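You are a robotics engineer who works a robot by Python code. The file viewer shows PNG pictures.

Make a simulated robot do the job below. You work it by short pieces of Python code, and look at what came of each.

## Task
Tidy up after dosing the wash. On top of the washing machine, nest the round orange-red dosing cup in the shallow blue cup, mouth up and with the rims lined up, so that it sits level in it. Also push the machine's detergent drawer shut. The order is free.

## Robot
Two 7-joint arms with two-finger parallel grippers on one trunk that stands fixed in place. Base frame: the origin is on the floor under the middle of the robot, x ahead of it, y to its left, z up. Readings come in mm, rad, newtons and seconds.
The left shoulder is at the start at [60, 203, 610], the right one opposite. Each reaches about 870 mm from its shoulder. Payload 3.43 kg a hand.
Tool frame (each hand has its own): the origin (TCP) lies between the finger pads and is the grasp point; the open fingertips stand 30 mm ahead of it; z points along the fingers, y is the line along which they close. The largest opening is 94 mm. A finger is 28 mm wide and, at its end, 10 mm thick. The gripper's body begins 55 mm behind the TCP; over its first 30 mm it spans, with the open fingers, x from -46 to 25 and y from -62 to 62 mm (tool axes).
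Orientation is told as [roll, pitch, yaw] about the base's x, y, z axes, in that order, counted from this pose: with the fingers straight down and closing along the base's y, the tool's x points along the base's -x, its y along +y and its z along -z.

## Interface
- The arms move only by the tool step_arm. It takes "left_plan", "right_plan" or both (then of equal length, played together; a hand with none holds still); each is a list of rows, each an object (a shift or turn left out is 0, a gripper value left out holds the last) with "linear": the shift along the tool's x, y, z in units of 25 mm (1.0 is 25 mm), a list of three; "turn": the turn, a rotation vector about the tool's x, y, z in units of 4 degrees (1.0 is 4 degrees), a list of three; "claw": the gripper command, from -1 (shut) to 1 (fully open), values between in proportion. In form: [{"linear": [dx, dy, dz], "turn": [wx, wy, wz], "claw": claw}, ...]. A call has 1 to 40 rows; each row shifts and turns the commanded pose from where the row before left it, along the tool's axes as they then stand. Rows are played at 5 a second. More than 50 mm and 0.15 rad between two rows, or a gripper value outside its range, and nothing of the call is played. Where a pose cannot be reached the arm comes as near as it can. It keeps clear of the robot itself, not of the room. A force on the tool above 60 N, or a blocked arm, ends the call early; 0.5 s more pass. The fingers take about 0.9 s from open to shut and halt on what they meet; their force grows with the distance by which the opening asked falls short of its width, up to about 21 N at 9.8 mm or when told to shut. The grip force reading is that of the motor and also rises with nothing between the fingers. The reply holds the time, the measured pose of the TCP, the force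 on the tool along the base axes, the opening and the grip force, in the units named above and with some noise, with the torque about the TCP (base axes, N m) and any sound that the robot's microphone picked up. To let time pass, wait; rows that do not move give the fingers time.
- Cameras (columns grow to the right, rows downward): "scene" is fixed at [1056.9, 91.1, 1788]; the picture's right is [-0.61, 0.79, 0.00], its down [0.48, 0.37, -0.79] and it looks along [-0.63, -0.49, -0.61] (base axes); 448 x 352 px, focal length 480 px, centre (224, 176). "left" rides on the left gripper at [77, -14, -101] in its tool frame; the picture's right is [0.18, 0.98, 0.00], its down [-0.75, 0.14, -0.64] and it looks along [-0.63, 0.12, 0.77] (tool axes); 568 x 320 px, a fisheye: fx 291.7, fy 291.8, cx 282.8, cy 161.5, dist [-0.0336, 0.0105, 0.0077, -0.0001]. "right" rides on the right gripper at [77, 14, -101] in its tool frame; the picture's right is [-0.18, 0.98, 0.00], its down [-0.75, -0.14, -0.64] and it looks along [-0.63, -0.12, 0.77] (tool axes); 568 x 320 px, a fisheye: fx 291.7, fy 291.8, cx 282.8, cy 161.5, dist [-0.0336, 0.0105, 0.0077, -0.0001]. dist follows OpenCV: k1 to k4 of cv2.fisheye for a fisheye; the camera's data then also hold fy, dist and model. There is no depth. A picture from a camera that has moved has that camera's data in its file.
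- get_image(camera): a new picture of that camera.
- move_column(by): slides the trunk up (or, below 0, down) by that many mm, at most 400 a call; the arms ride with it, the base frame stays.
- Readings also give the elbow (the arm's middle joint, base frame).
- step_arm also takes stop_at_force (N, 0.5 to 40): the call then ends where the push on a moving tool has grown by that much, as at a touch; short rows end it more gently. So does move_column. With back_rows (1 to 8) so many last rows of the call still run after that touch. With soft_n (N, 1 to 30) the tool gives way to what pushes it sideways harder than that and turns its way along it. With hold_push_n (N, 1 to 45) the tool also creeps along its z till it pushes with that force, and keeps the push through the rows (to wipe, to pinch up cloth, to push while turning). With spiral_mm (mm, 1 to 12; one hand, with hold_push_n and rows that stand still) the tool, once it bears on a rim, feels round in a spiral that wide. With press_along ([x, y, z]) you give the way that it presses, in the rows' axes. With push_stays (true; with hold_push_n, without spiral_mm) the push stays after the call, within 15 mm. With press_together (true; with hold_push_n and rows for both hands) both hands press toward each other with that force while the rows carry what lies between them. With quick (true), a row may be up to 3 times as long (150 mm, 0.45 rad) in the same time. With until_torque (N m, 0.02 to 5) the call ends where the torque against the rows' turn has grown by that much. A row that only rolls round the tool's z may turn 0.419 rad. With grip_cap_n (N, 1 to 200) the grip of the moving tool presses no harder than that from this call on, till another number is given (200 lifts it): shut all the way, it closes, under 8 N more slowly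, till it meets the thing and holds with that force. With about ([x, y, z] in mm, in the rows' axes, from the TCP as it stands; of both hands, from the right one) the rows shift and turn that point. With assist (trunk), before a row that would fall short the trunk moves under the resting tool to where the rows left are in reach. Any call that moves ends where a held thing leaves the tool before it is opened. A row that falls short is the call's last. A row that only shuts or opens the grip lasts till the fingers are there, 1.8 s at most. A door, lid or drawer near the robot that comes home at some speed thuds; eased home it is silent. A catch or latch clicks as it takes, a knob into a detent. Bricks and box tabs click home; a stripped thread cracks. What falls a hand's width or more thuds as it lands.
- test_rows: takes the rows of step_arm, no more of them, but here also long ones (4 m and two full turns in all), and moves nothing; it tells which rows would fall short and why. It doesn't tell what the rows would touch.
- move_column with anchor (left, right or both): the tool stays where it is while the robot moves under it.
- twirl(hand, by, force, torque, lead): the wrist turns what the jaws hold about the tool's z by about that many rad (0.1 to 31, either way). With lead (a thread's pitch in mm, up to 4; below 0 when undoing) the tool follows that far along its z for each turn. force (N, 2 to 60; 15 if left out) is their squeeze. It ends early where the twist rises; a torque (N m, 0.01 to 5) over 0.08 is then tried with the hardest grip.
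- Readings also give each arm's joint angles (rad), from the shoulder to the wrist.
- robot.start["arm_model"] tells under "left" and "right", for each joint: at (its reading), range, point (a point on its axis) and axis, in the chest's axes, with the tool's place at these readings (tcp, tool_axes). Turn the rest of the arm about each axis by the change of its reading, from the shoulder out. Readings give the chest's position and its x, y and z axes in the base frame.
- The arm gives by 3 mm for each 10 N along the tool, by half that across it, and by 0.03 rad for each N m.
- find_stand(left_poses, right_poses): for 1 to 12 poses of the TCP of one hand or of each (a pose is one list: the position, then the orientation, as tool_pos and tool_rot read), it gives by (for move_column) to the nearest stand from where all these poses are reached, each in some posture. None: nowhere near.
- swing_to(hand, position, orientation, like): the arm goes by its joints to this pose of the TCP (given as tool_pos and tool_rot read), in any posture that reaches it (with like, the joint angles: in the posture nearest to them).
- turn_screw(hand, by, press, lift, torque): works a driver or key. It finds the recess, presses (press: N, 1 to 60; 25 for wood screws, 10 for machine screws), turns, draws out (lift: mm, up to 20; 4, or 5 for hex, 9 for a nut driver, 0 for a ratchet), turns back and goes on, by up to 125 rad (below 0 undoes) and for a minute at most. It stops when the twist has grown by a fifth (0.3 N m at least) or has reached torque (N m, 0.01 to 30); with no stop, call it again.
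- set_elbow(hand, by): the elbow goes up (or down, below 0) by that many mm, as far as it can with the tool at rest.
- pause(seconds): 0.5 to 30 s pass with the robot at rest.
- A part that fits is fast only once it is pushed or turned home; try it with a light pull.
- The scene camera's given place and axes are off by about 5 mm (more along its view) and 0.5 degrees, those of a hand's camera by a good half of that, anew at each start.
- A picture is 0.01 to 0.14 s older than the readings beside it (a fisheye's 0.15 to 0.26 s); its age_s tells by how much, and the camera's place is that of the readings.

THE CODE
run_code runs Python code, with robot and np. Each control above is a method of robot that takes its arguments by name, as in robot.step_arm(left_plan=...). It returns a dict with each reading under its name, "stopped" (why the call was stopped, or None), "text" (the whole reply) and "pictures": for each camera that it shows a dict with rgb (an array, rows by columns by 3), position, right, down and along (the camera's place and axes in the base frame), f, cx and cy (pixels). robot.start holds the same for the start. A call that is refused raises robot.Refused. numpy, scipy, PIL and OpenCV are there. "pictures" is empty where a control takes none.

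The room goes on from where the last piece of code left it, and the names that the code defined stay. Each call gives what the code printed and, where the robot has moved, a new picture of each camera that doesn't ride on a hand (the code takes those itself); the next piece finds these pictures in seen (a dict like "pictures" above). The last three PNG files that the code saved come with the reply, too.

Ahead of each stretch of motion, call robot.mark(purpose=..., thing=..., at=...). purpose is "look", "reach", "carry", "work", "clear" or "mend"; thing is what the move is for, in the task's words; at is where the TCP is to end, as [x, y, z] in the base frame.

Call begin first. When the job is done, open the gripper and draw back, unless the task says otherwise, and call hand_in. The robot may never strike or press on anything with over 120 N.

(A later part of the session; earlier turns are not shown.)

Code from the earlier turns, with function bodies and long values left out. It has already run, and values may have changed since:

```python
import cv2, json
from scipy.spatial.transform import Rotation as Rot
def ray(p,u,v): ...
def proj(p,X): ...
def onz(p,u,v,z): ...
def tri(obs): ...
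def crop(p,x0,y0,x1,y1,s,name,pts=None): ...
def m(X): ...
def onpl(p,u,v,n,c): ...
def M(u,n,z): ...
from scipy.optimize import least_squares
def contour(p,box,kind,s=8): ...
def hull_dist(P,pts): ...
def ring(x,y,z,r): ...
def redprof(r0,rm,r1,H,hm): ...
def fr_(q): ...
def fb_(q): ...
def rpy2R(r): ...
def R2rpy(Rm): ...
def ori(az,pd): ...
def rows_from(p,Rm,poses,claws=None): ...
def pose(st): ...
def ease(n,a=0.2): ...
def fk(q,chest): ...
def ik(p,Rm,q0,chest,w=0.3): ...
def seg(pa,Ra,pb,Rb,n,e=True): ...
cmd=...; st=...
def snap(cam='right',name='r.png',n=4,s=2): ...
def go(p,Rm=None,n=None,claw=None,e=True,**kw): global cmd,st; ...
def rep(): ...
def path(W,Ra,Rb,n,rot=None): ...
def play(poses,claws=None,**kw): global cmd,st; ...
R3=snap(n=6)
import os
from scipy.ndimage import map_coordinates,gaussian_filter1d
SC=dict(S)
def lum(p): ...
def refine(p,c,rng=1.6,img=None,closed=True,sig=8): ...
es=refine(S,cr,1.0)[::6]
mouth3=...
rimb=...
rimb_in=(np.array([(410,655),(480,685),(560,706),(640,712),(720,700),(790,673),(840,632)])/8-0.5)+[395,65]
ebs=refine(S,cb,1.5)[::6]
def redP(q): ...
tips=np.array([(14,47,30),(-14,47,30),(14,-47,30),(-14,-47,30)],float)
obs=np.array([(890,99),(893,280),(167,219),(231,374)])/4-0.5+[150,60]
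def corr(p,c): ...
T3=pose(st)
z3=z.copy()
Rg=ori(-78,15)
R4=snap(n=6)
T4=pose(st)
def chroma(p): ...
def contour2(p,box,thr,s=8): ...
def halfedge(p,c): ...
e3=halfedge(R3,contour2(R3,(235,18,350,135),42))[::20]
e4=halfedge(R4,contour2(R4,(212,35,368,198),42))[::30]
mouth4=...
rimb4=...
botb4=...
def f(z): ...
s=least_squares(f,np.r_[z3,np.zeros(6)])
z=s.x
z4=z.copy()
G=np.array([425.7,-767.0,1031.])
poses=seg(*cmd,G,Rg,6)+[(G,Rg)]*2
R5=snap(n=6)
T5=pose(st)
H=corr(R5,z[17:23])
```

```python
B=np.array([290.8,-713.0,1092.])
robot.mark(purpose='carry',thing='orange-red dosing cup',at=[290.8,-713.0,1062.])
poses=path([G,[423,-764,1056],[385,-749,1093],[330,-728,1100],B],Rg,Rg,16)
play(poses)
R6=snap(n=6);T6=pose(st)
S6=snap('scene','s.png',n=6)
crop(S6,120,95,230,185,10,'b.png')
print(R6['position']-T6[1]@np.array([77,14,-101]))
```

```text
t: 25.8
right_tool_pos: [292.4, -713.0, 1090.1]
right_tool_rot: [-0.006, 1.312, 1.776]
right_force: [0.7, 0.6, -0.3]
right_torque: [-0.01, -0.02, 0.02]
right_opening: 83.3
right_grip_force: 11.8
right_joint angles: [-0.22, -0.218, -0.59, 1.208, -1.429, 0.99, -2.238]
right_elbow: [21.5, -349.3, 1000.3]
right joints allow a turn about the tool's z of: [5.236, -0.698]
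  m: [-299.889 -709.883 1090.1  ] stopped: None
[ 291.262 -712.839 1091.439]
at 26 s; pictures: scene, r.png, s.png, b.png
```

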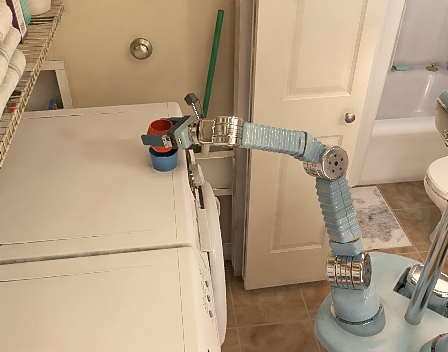

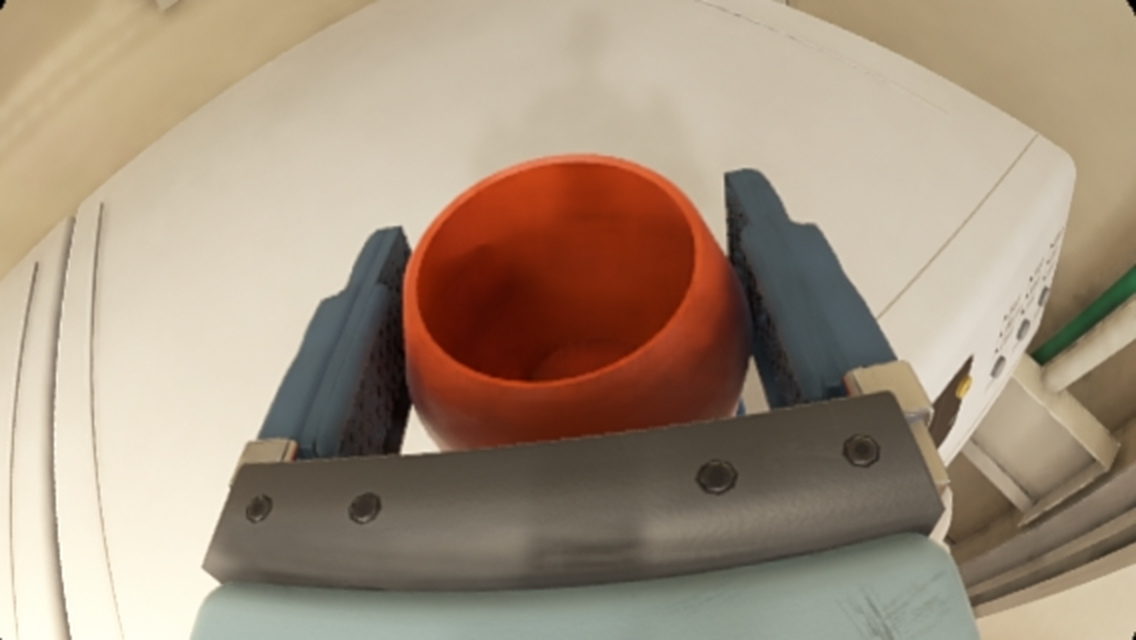

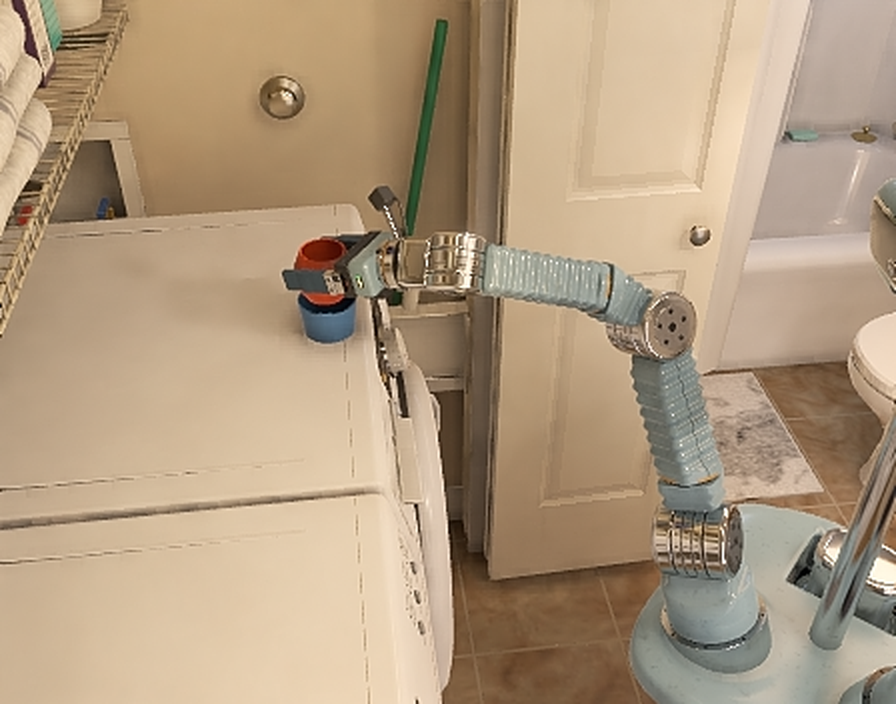

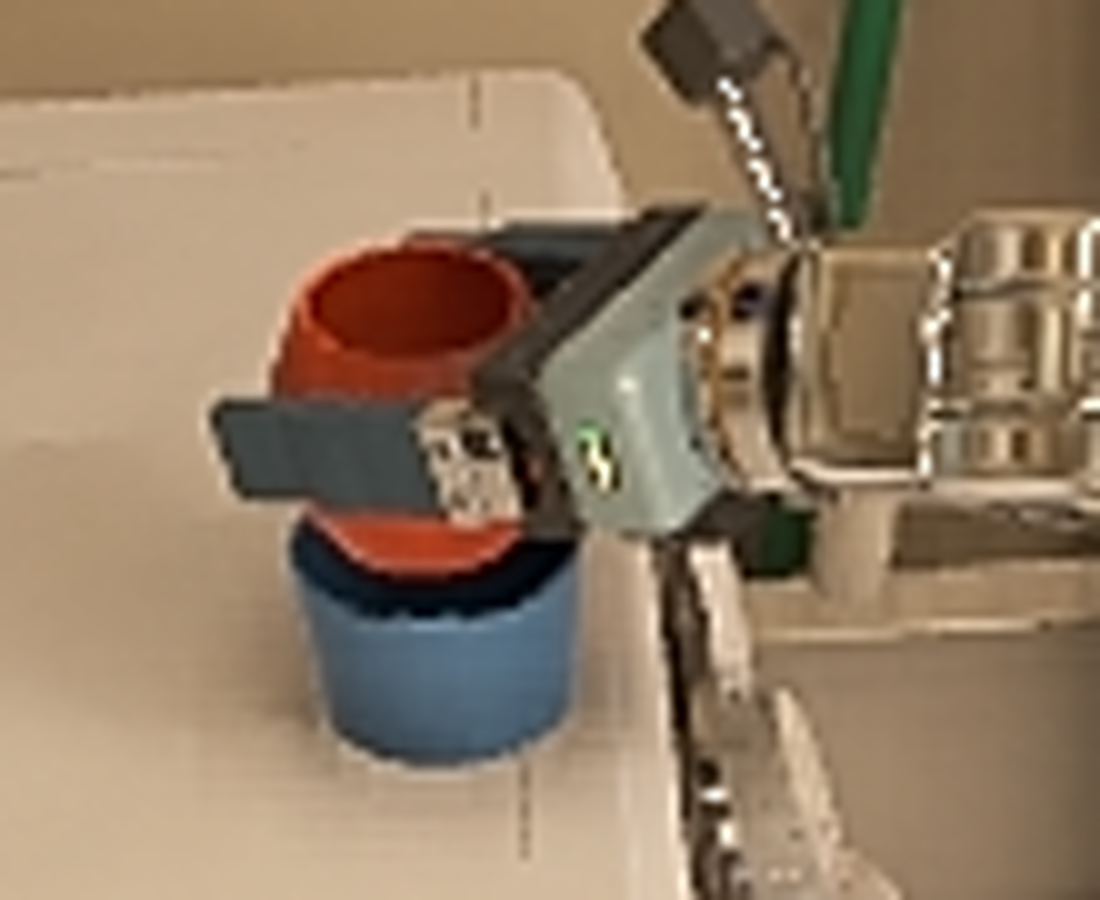

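```python
Sx=corr(SC,z[23:29]);H=corr(R6,z[17:23])
q=z[:10].copy();q[:2]=z[11:13];q[2::2]+=1090.8-1029
rings=redP(q)
crop(S6,140,110,190,180,14,'b.png',proj(Sx,np.vstack([rings[0],rings[3],rings[2],ring(z[11],z[12],z[14],z[15])])[::2]))
crop(H,180,60,400,260,5,'a.png',proj(H,np.vstack([rings[3],ring(z[11],z[12],z[14],z[15])])))
```

```text
at 26 s; pictures: b.png, a.png
```

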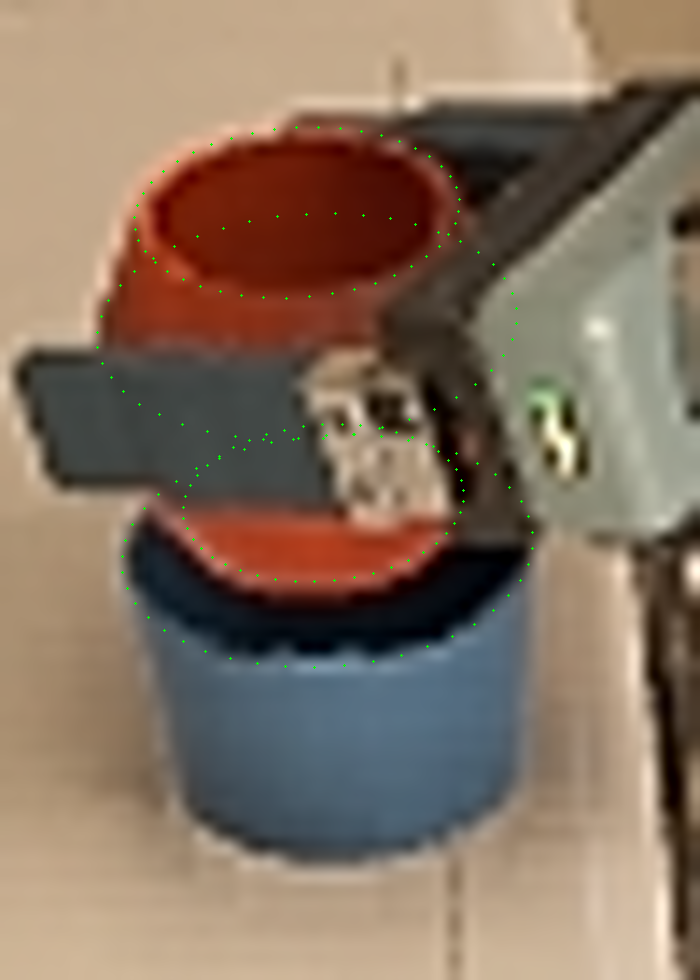

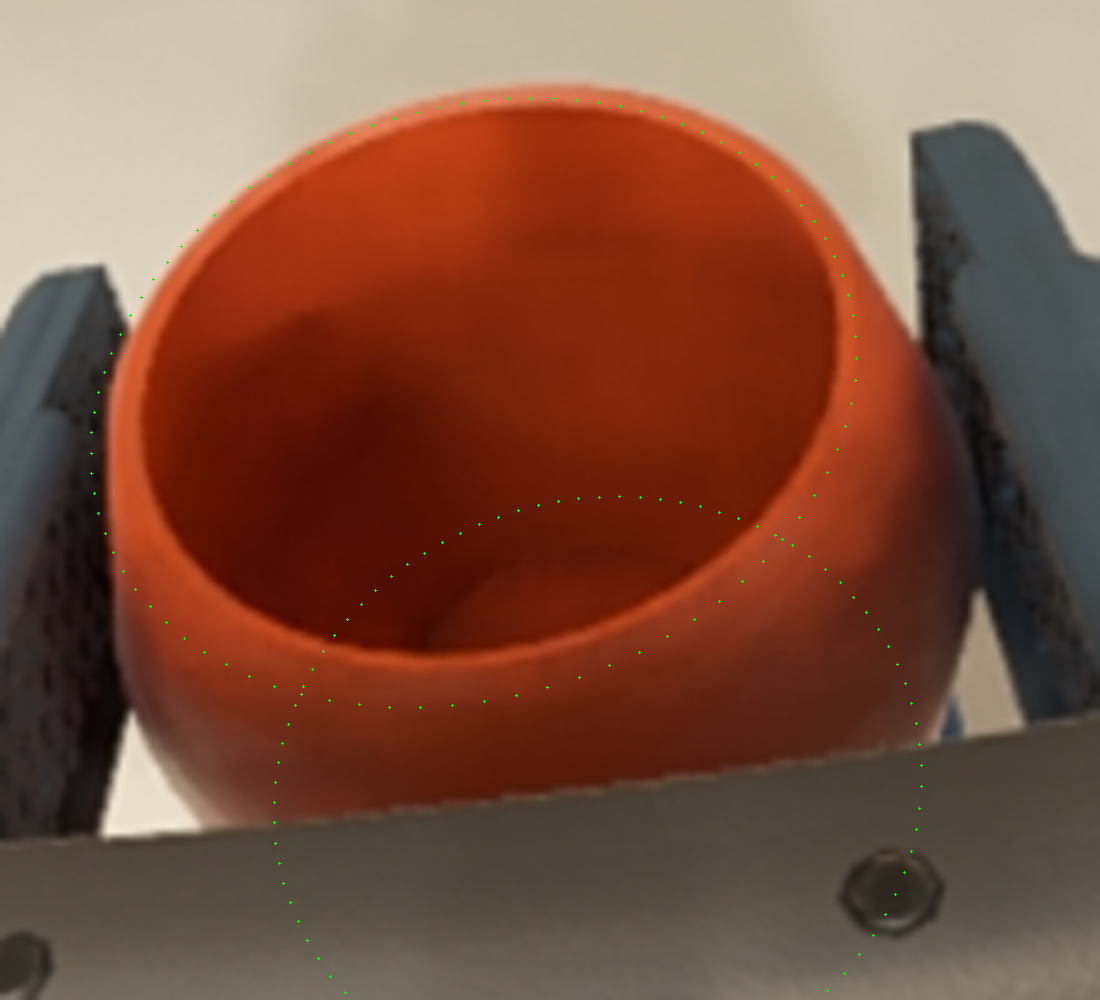

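```python
print([robot.get_image(camera='right')['pictures']['right']['position'] for _ in range(4)])
BR=lambda p:p['rgb'][...,2].astype(float)-p['rgb'][...,0]
rimb5=refine(R5,np.array([(1068,399),(1080,386),(1095,377),(1112,373),(1130,372)])/2-0.5,closed=False,sig=0)
sideb5=refine(R5,np.array([(1040,437),(1020,457),(1000,475),(980,494),(960,521)])/2-0.5,closed=False,sig=0,img=BR(R5))
rimb6=np.array([(958,705),(961,720),(963,732)])/5-0.5+[180,60]
mp=np.array([(141,430),(160,520),(220,598),(320,645),(430,657),(560,636),(680,585),(780,500),(828,410),(836,320),(800,225),(720,150),(620,112),(520,106),(400,126),(280,185),(190,272),(150,360)])/5-0.5+[180,60]
mouth6=refine(R6,mp,sig=0);mouth5=refine(R5,mp,sig=0)
def f(z,show=False):
    q=z[:11];b=z[11:17];c=z[17:23];d=z[23:29];e=z[29:53].reshape(4,6);s5=z[53:55];s6=z[55:58]
    H3,H4,H5,H6=[corr(p,c+ei) for p,ei in zip((R3,R4,R5,R6),e)];Sx=corr(SC,d);P=np.vstack(redP(q));x,y,r0,z1,r1,t=b
    Bm=np.vstack([ring(x,y,q[2],r0),ring(x,y,z1,r1)]);rb=ring(x,y,z1,r1);mo=ring(q[0],q[1],q[8],q[10])
    parts=[.7*hull_dist(proj(H3,P),e3),.7*hull_dist(proj(H4,P),e4),hull_dist(proj(Sx,P),es),2*hull_dist(proj(H3,mo),mouth3),2*hull_dist(proj(H4,mo),mouth4),
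      hull_dist(proj(H5,mo+np.r_[s5,0]),mouth5),hull_dist(proj(H6,mo+s6),mouth6),
      2*hull_dist(proj(H3,rb),rimb),2*hull_dist(proj(H4,rb),rimb4),hull_dist(proj(H4,Bm),botb4),2*hull_dist(proj(H3,ring(x,y,z1,r1-t)),rimb_in),hull_dist(proj(Sx,Bm),ebs),
      2*hull_dist(proj(H5,rb),rimb5),hull_dist(proj(H5,Bm),sideb5),2*hull_dist(proj(H6,rb),rimb6),
      (proj(corr(R4,c),R4['position']+(tips-[77,14,-101])@T4[1].T)-obs).ravel()/1.5,c[:3]/2,c[3:]/.25,d[:3]/[2.5,2.5,7],d[3:]/[.05,.05,.4],(e/[.8,.8,.8,.12,.12,.12]).ravel(),s5/1.5]
    if show: print([round(float(np.sqrt(np.mean(p**2))),2) for p in parts])
    return np.concatenate(parts)
s=least_squares(f,np.r_[z4[:29],np.zeros(26),-135,54,62]);z=s.x;f(z,True)
print(z[:11],z[11:17],z[17:23],z[23:29],z[29:53].reshape(4,6),z[53:],sep='\n')
print('blue - held red',z[11:13]-(z[:2]+z[55:57]))
```

```text
[array([ 261.1, -639.6, 1191.7]), array([ 261.1, -639.6, 1191.7]), array([ 261.1, -639.6, 1191.7]), array([ 261.1, -639.6, 1191.7])]
[0.18, 0.26, 0.36, 0.59, 0.45, 0.27, 0.18, 0.74, 0.33, 0.86, 0.78, 0.28, 0.42, 1.35, 0.27, 0.4, 0.86, 0.66, 0.26, 0.08, 0.99, 0.28]
[ 426.184 -768.749  979.551   27.545  997.414   38.914 1021.468   40.465
 1047.027   30.876   27.912]
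[ 289.859 -714.753   36.188 1030.737   40.836    1.946]
[-0.211 -2.935  0.476 -0.085  0.211 -0.175]
[ 0.762 -0.837  0.335  0.006  0.001  0.024]
[[-0.416  1.287 -1.399 -0.049  0.086 -0.179]
 [ 0.789 -1.11   0.698  0.075  0.     0.171]
 [ 1.107 -0.482  0.339 -0.044  0.078 -0.065]
 [-1.551  0.314  0.449 -0.027 -0.118  0.028]]
[   0.519    0.281 -133.139   55.393   62.64 ]
blue - held red [-3.186 -1.397]
at 26 s; pictures: none, as the robot has not moved
```

```python
z6=z.copy()
C=B+[-2.9,-1.3,0]
robot.mark(purpose='carry',thing='orange-red dosing cup',at=[float(C[0]),float(C[1]),1062.])
dz=np.cumsum([3,5,5,4,3,2]+[1.25]*18)
poses=[(B+(C-B)*min(1,d/13)-[0,0,d],Rg) for d in dz]
play(poses,stop_at_force=2.5)
R7=snap(n=6);T7=pose(st)
S7=snap('scene','s.png',n=6);os.remove('s.png')
crop(S7,130,110,200,185,12,'b.png')
```

```text
t: 28.5
right_tool_pos: [289.2, -714.9, 1065.3]
right_tool_rot: [-0.008, 1.312, 1.775]
right_force: [0.9, 0.6, -0.8]
right_torque: [-0.02, -0.01, 0.01]
right_opening: 83.3
right_grip_force: 12.2
right_joint angles: [-0.188, -0.26, -0.574, 1.326, -1.492, 0.96, -2.145]
right_elbow: [6.8, -348.8, 996.0]
right joints allow a turn about the tool's z of: [5.061, -0.698]
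stopped in row 11 (right hand): the force on the tool changed by as much as was asked; the commanded pose now lies on the row's line, as far along as the tool got
  m: [-303.492 -708.951 1065.3  ] stopped: stopped in row 11 (right hand): the force on the tool changed by as much as was asked; the commanded pose now lies on the row's line, as far along as the tool got
at 29 s; pictures: scene, r.png, b.png
```

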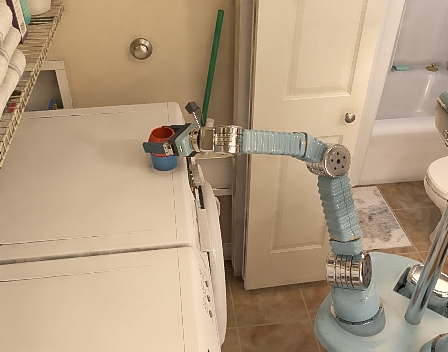

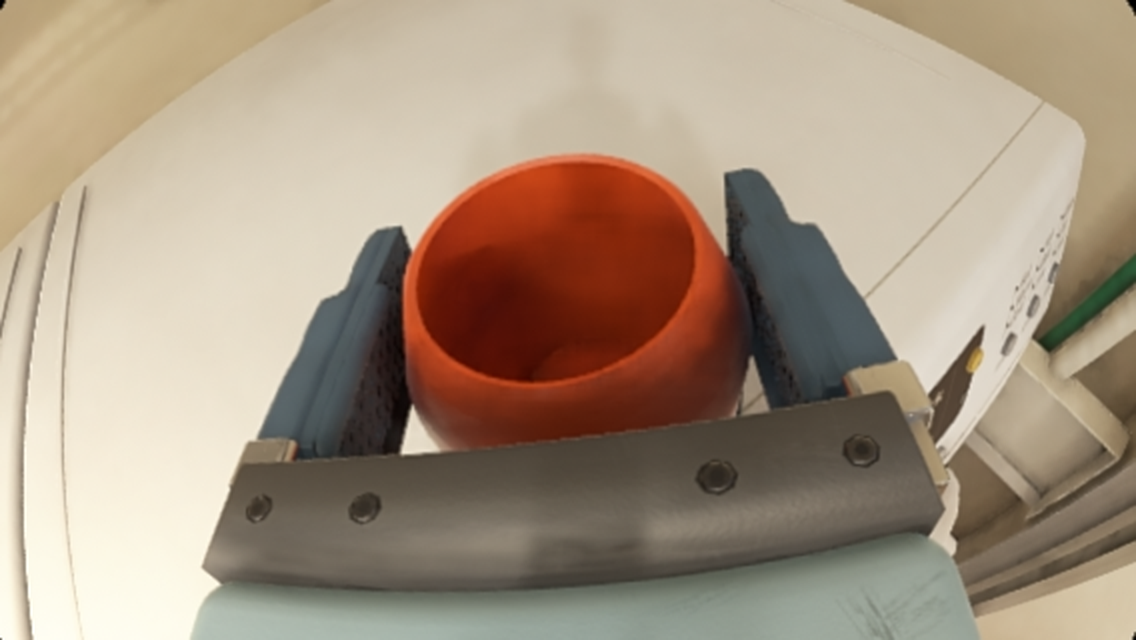

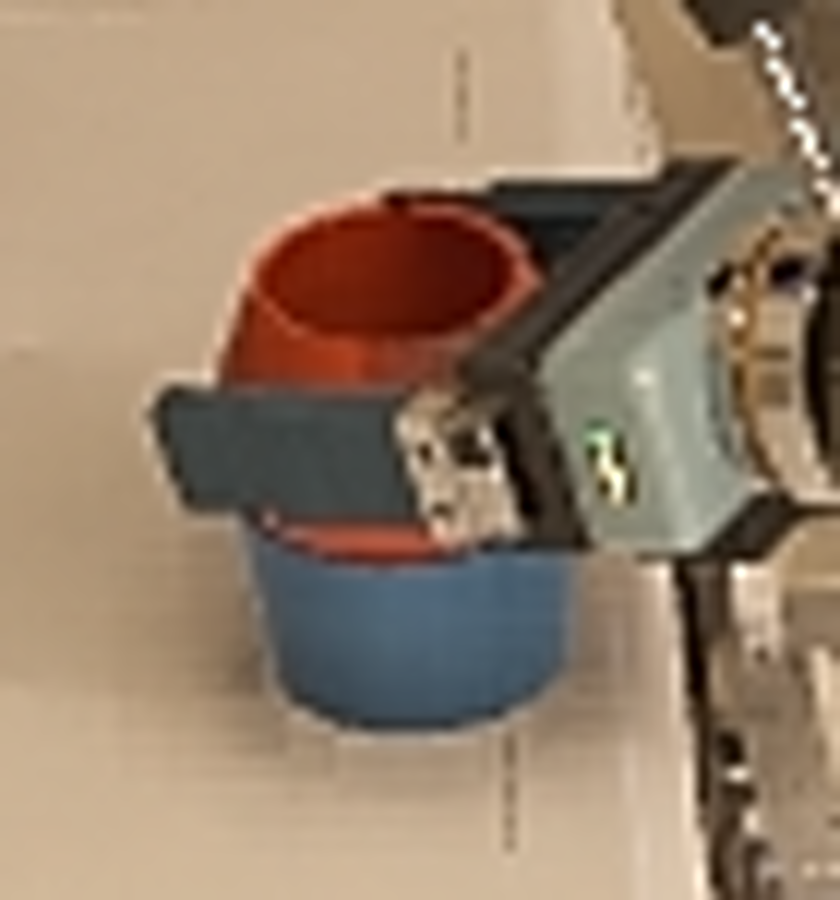

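```python
robot.mark(purpose='carry',thing='orange-red dosing cup',at=[289.,-714.5,1063.])
dn=(Rg.T@np.array([0,0,-1.])).tolist()
st=robot.step_arm(right_plan=[{'linear':[0,0,0]}]*5,hold_push_n=4,press_along=dn);rep();cmd=pose(st)
R8=snap(n=6);T8=pose(st)
S8=snap('scene','s.png',n=6);os.remove('s.png')
crop(S8,130,110,200,185,12,'b.png',ebs)
mouth8=refine(R8,mp,sig=0);print(np.abs(mouth8-mouth5).max())
```

```text
t: 29.7
right_tool_pos: [288.6, -714.5, 1064.4]
right_tool_rot: [-0.003, 1.309, 1.773]
right_force: [-0.8, -0.4, 3.6]
right_mean force: [-0.45, -0.19, 3.13]
right_torque: [0.04, 0.01, 0.01]
right_opening: 83.3
right_grip_force: 11.6
right_joint angles: [-0.187, -0.262, -0.572, 1.33, -1.496, 0.96, -2.143]
right_elbow: [6.8, -348.8, 996.0]
right joints allow a turn about the tool's z of: [5.061, -0.873]
  m: [-303.631 -708.243 1064.4  ] stopped: None
0.39157829188499704
at 30 s; pictures: scene, r.png, b.png
```

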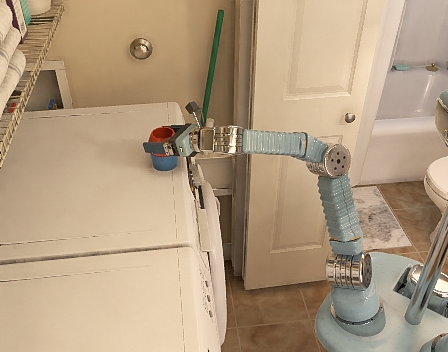

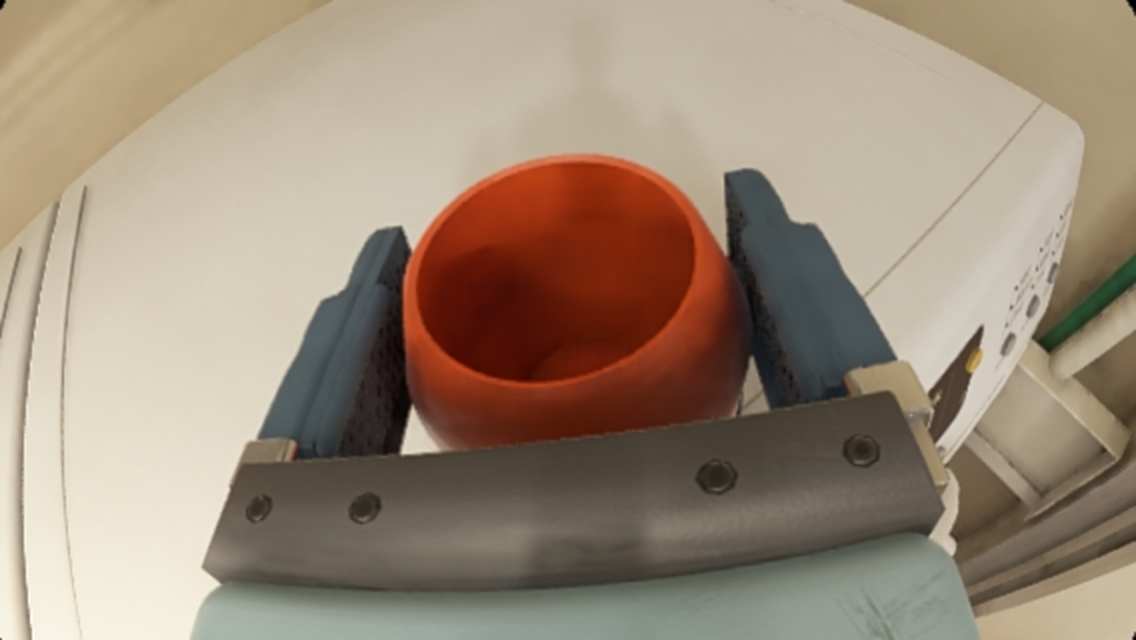

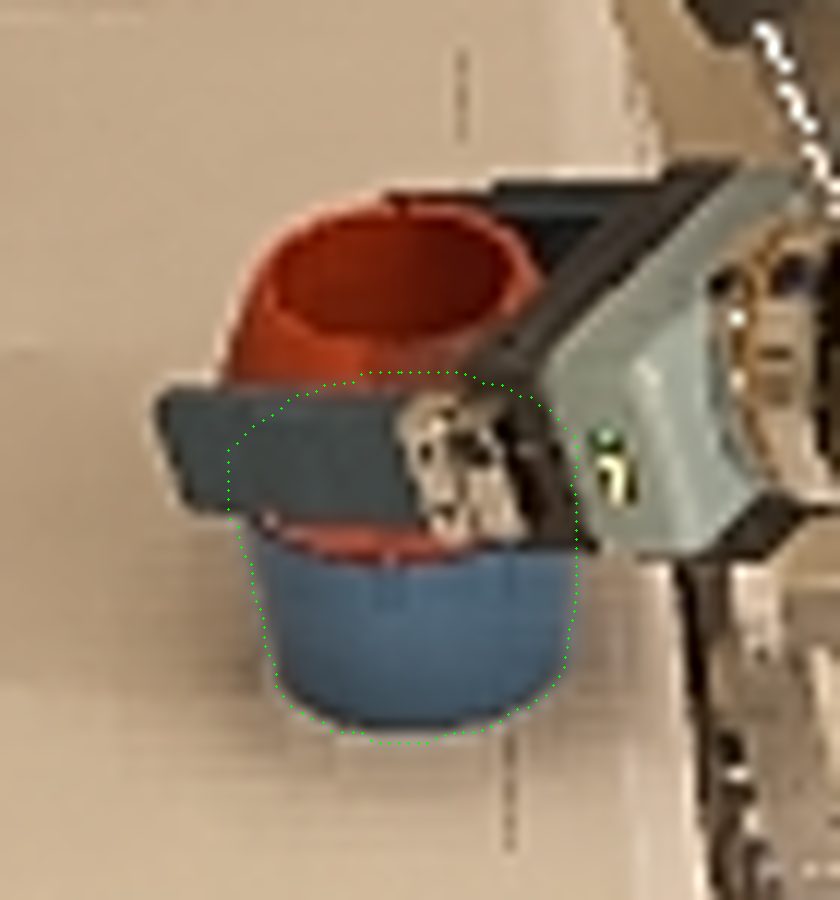

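```python
E=cmd[0]-135*Rg[:,2]
robot.mark(purpose='clear',thing='orange-red dosing cup',at=E.tolist())
st=robot.step_arm(right_plan=[{'claw':1}]);rep()
R9=snap(n=6);T9=pose(st)
mouth9=refine(R9,mp,sig=0,rng=3);print((mouth9-mouth5).round(1))
crop(R9,180,60,400,260,5,'a.png',mouth5)
```

```text
t: 30.3
right_tool_pos: [290.3, -713.7, 1064.7]
right_tool_rot: [0.0, 1.309, 1.781]
right_force: [-0.1, -0.1, 0.7]
right_mean force: [0.13, -0.1, 0.81]
right_torque: [0.03, 0.0, 0.02]
right_opening: 94.0
right_grip_force: 0.1
right_joint angles: [-0.187, -0.262, -0.572, 1.332, -1.496, 0.96, -2.142]
right_elbow: [6.8, -348.8, 996.0]
right joints allow a turn about the tool's z of: [5.061, -0.873]
  m: [-301.865 -708.886 1064.7  ] stopped: None
[[ 0.6 -0.1]
 [ 0.8 -0.4]
 [ 0.9 -1.1]
 [ 0.4 -1.3]
 [-0.1 -1.7]
 [-0.3 -1. ]
 [-0.2 -0.4]
 [ 0.2  0.2]
 [ 0.8  0.3]
 [ 2.3 -0.3]
 [ 1.4 -0.9]
 [ 1.1 -1.7]
 [ 0.4 -1.8]
 [-0.1 -2.1]
 [-0.5 -1.4]
 [-0.5 -0.8]
 [-0.7 -0.5]
 [-0.1 -0.1]]
at 30 s; pictures: scene, r.png, a.png
```

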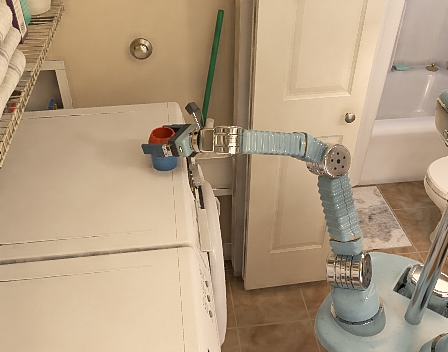

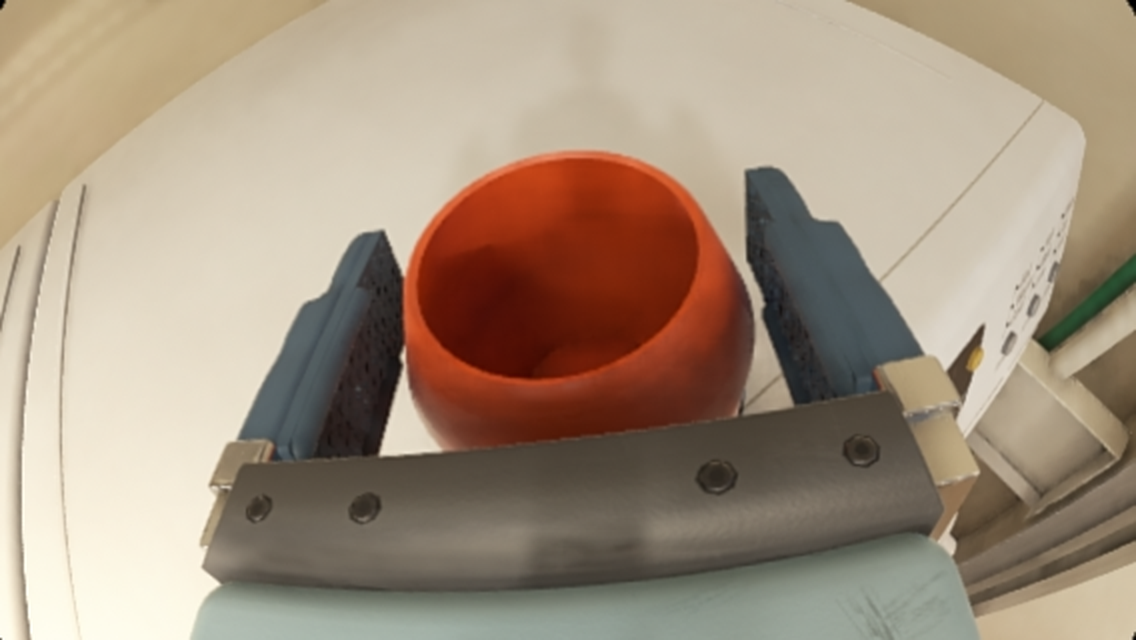

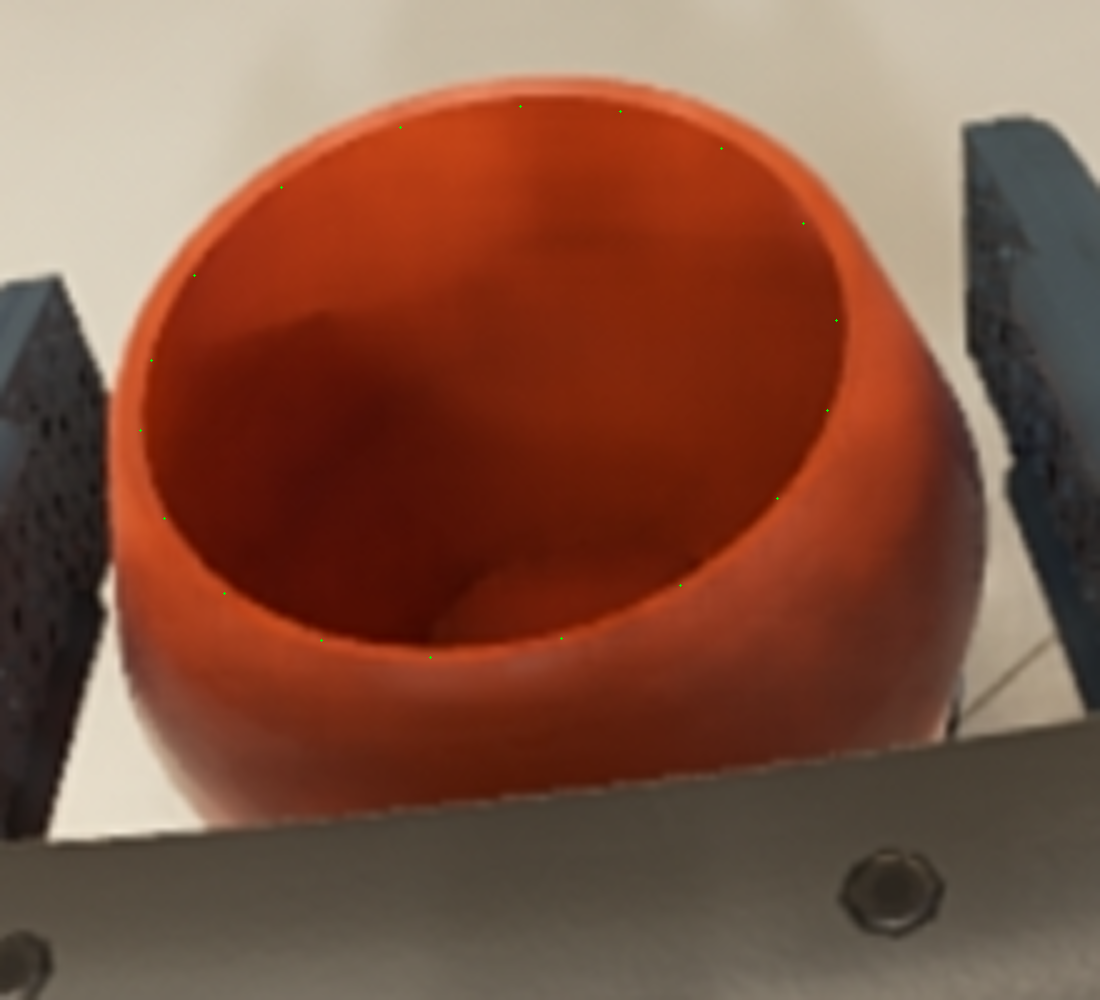

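```python
play(seg(cmd[0],Rg,E,Rg,11)) if False else None
cmd=(cmd[0],Rg)
play(seg(cmd[0],Rg,E,Rg,11))
R10=snap(n=6);T10=pose(st)
S10=snap('scene','s.png',n=6);os.remove('s.png')
crop(S10,120,110,250,280,6,'b.png')
crop(R10,220,20,370,190,6,'a.png')
```

```text
t: 33.0
right_tool_pos: [261.8, -586.3, 1098.6]
right_tool_rot: [-0.002, 1.311, 1.779]
right_force: [-0.1, -0.5, -0.3]
right_torque: [-0.01, 0.0, 0.03]
right_opening: 94.0
right_grip_force: 0.0
right_joint angles: [-0.131, -0.429, -0.113, 1.539, -1.611, 1.356, -2.093]
right_elbow: [-47.4, -332.0, 992.0]
right joints allow a turn about the tool's z of: [5.061, -0.873]
  m: [-231.548 -598.893 1098.6  ] stopped: None
at 33 s; pictures: scene, r.png, b.png, a.png
```

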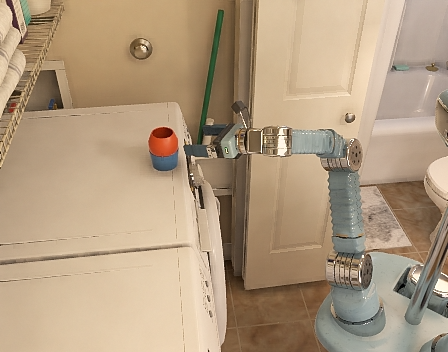

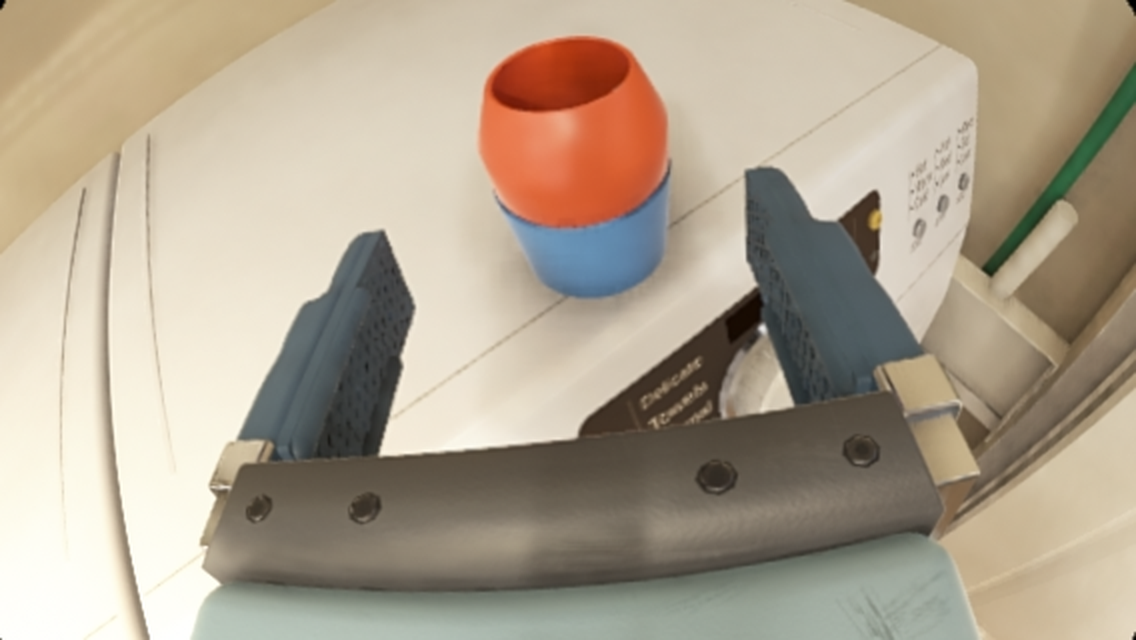

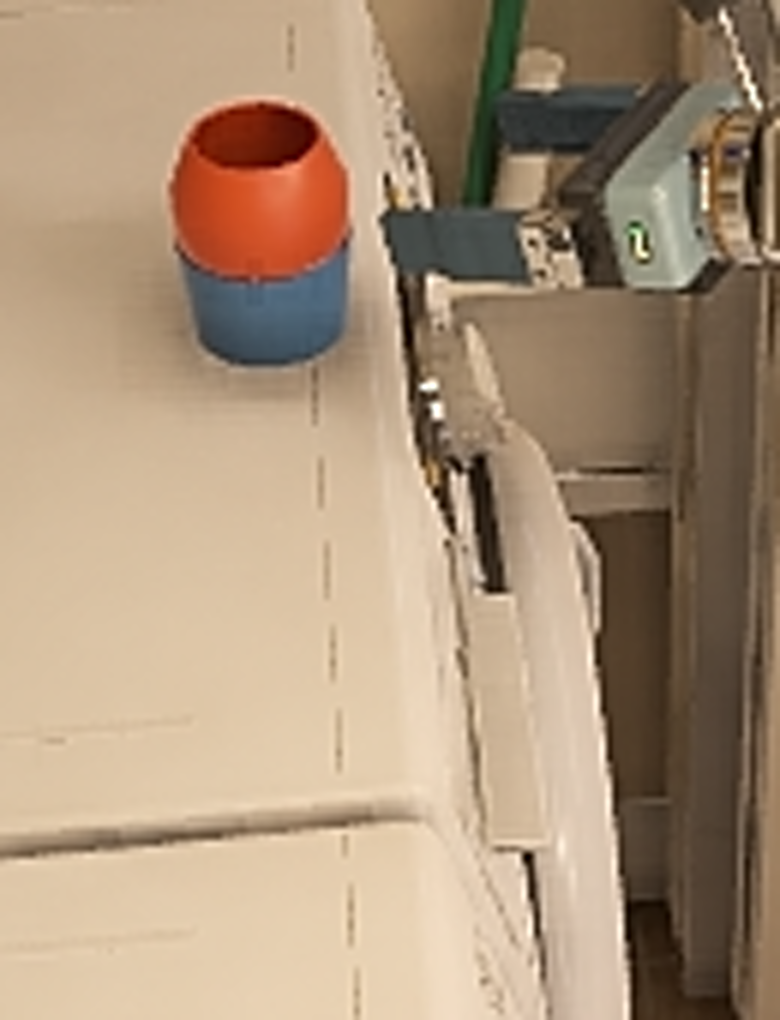

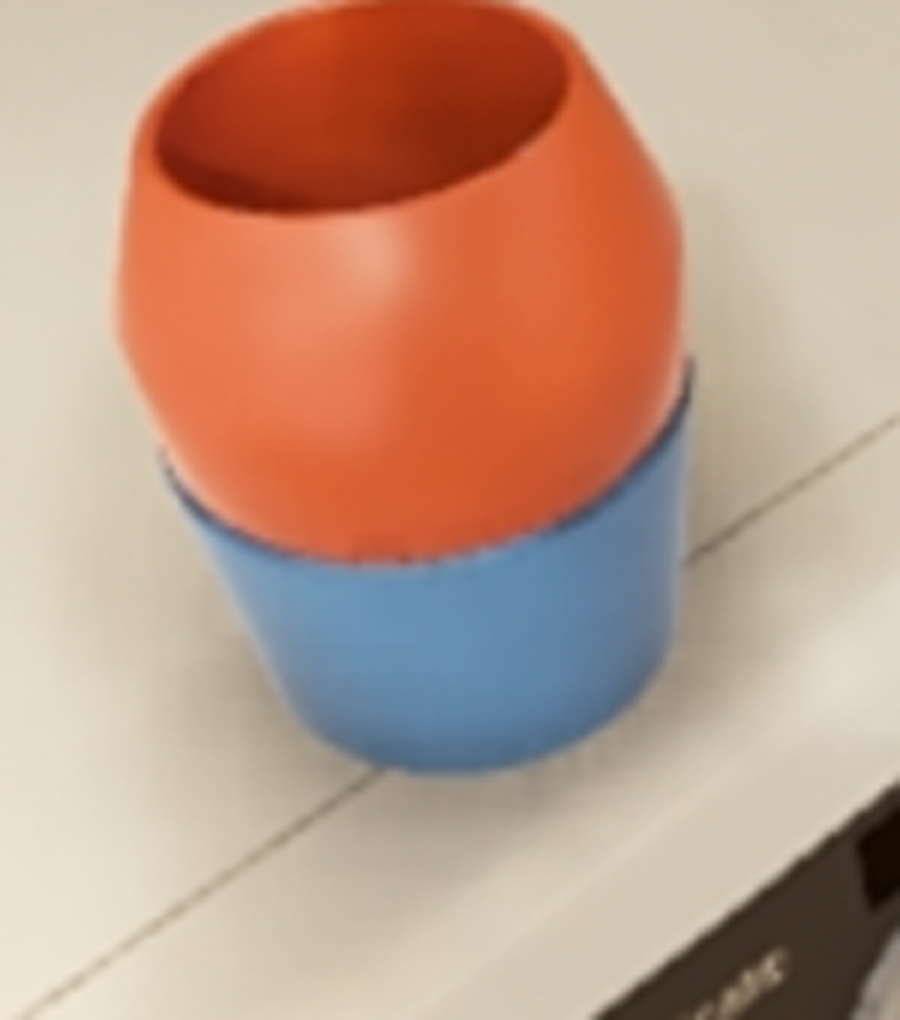

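```python
z=z6;H=corr(R10,z[17:23]);Sx=corr(SC,z[23:29])
mo=refine(R10,np.array([(156,150),(172,185),(220,207),(300,214),(390,203),(470,172),(535,130),(567,80),(555,40),(510,12),(420,2),(320,18),(230,60),(175,108)])/6-0.5+[220,20],sig=0)
def f(a):
    P=ring(0,0,0,z[10])@Rot.from_rotvec(np.radians([a[3],a[4],0])).as_matrix().T+a[:3]
    return hull_dist(proj(H,P),mo)
s=least_squares(f,[289,-714,1083,0,0]);print('mouth centre, tilt',s.x,np.std(s.fun))
eb=refine(R10,np.array([(200,540),(240,615),(275,685),(320,742),(390,770),(470,773),(560,750),(630,705),(672,645),(682,560),(688,470)])/6-0.5+[220,20],sig=0,img=BR(R10),rng=2.5)
s=least_squares(lambda a:hull_dist(proj(H,np.vstack([ring(*a,z[2],z[13]),ring(*a,z[14],z[15])])),eb),[289,-714]);print('blue',s.x,np.std(s.fun))
print('ledge',m(onz(Sx,250.2,246.6,898)),m(onz(Sx,210.8,250.8,898)))
```

```text
mouth centre, tilt [ 286.623 -711.994 1085.421   -0.51     1.645] 0.22579873538364229
blue [ 287.671 -716.23 ] 0.1358884827235355
ledge [ -29.512 -506.773  898.   ] [ -27.902 -607.58   898.   ]
at 33 s; pictures: none, as the robot has not moved
```

Request:
hand_in()

```text
Handed in.
```

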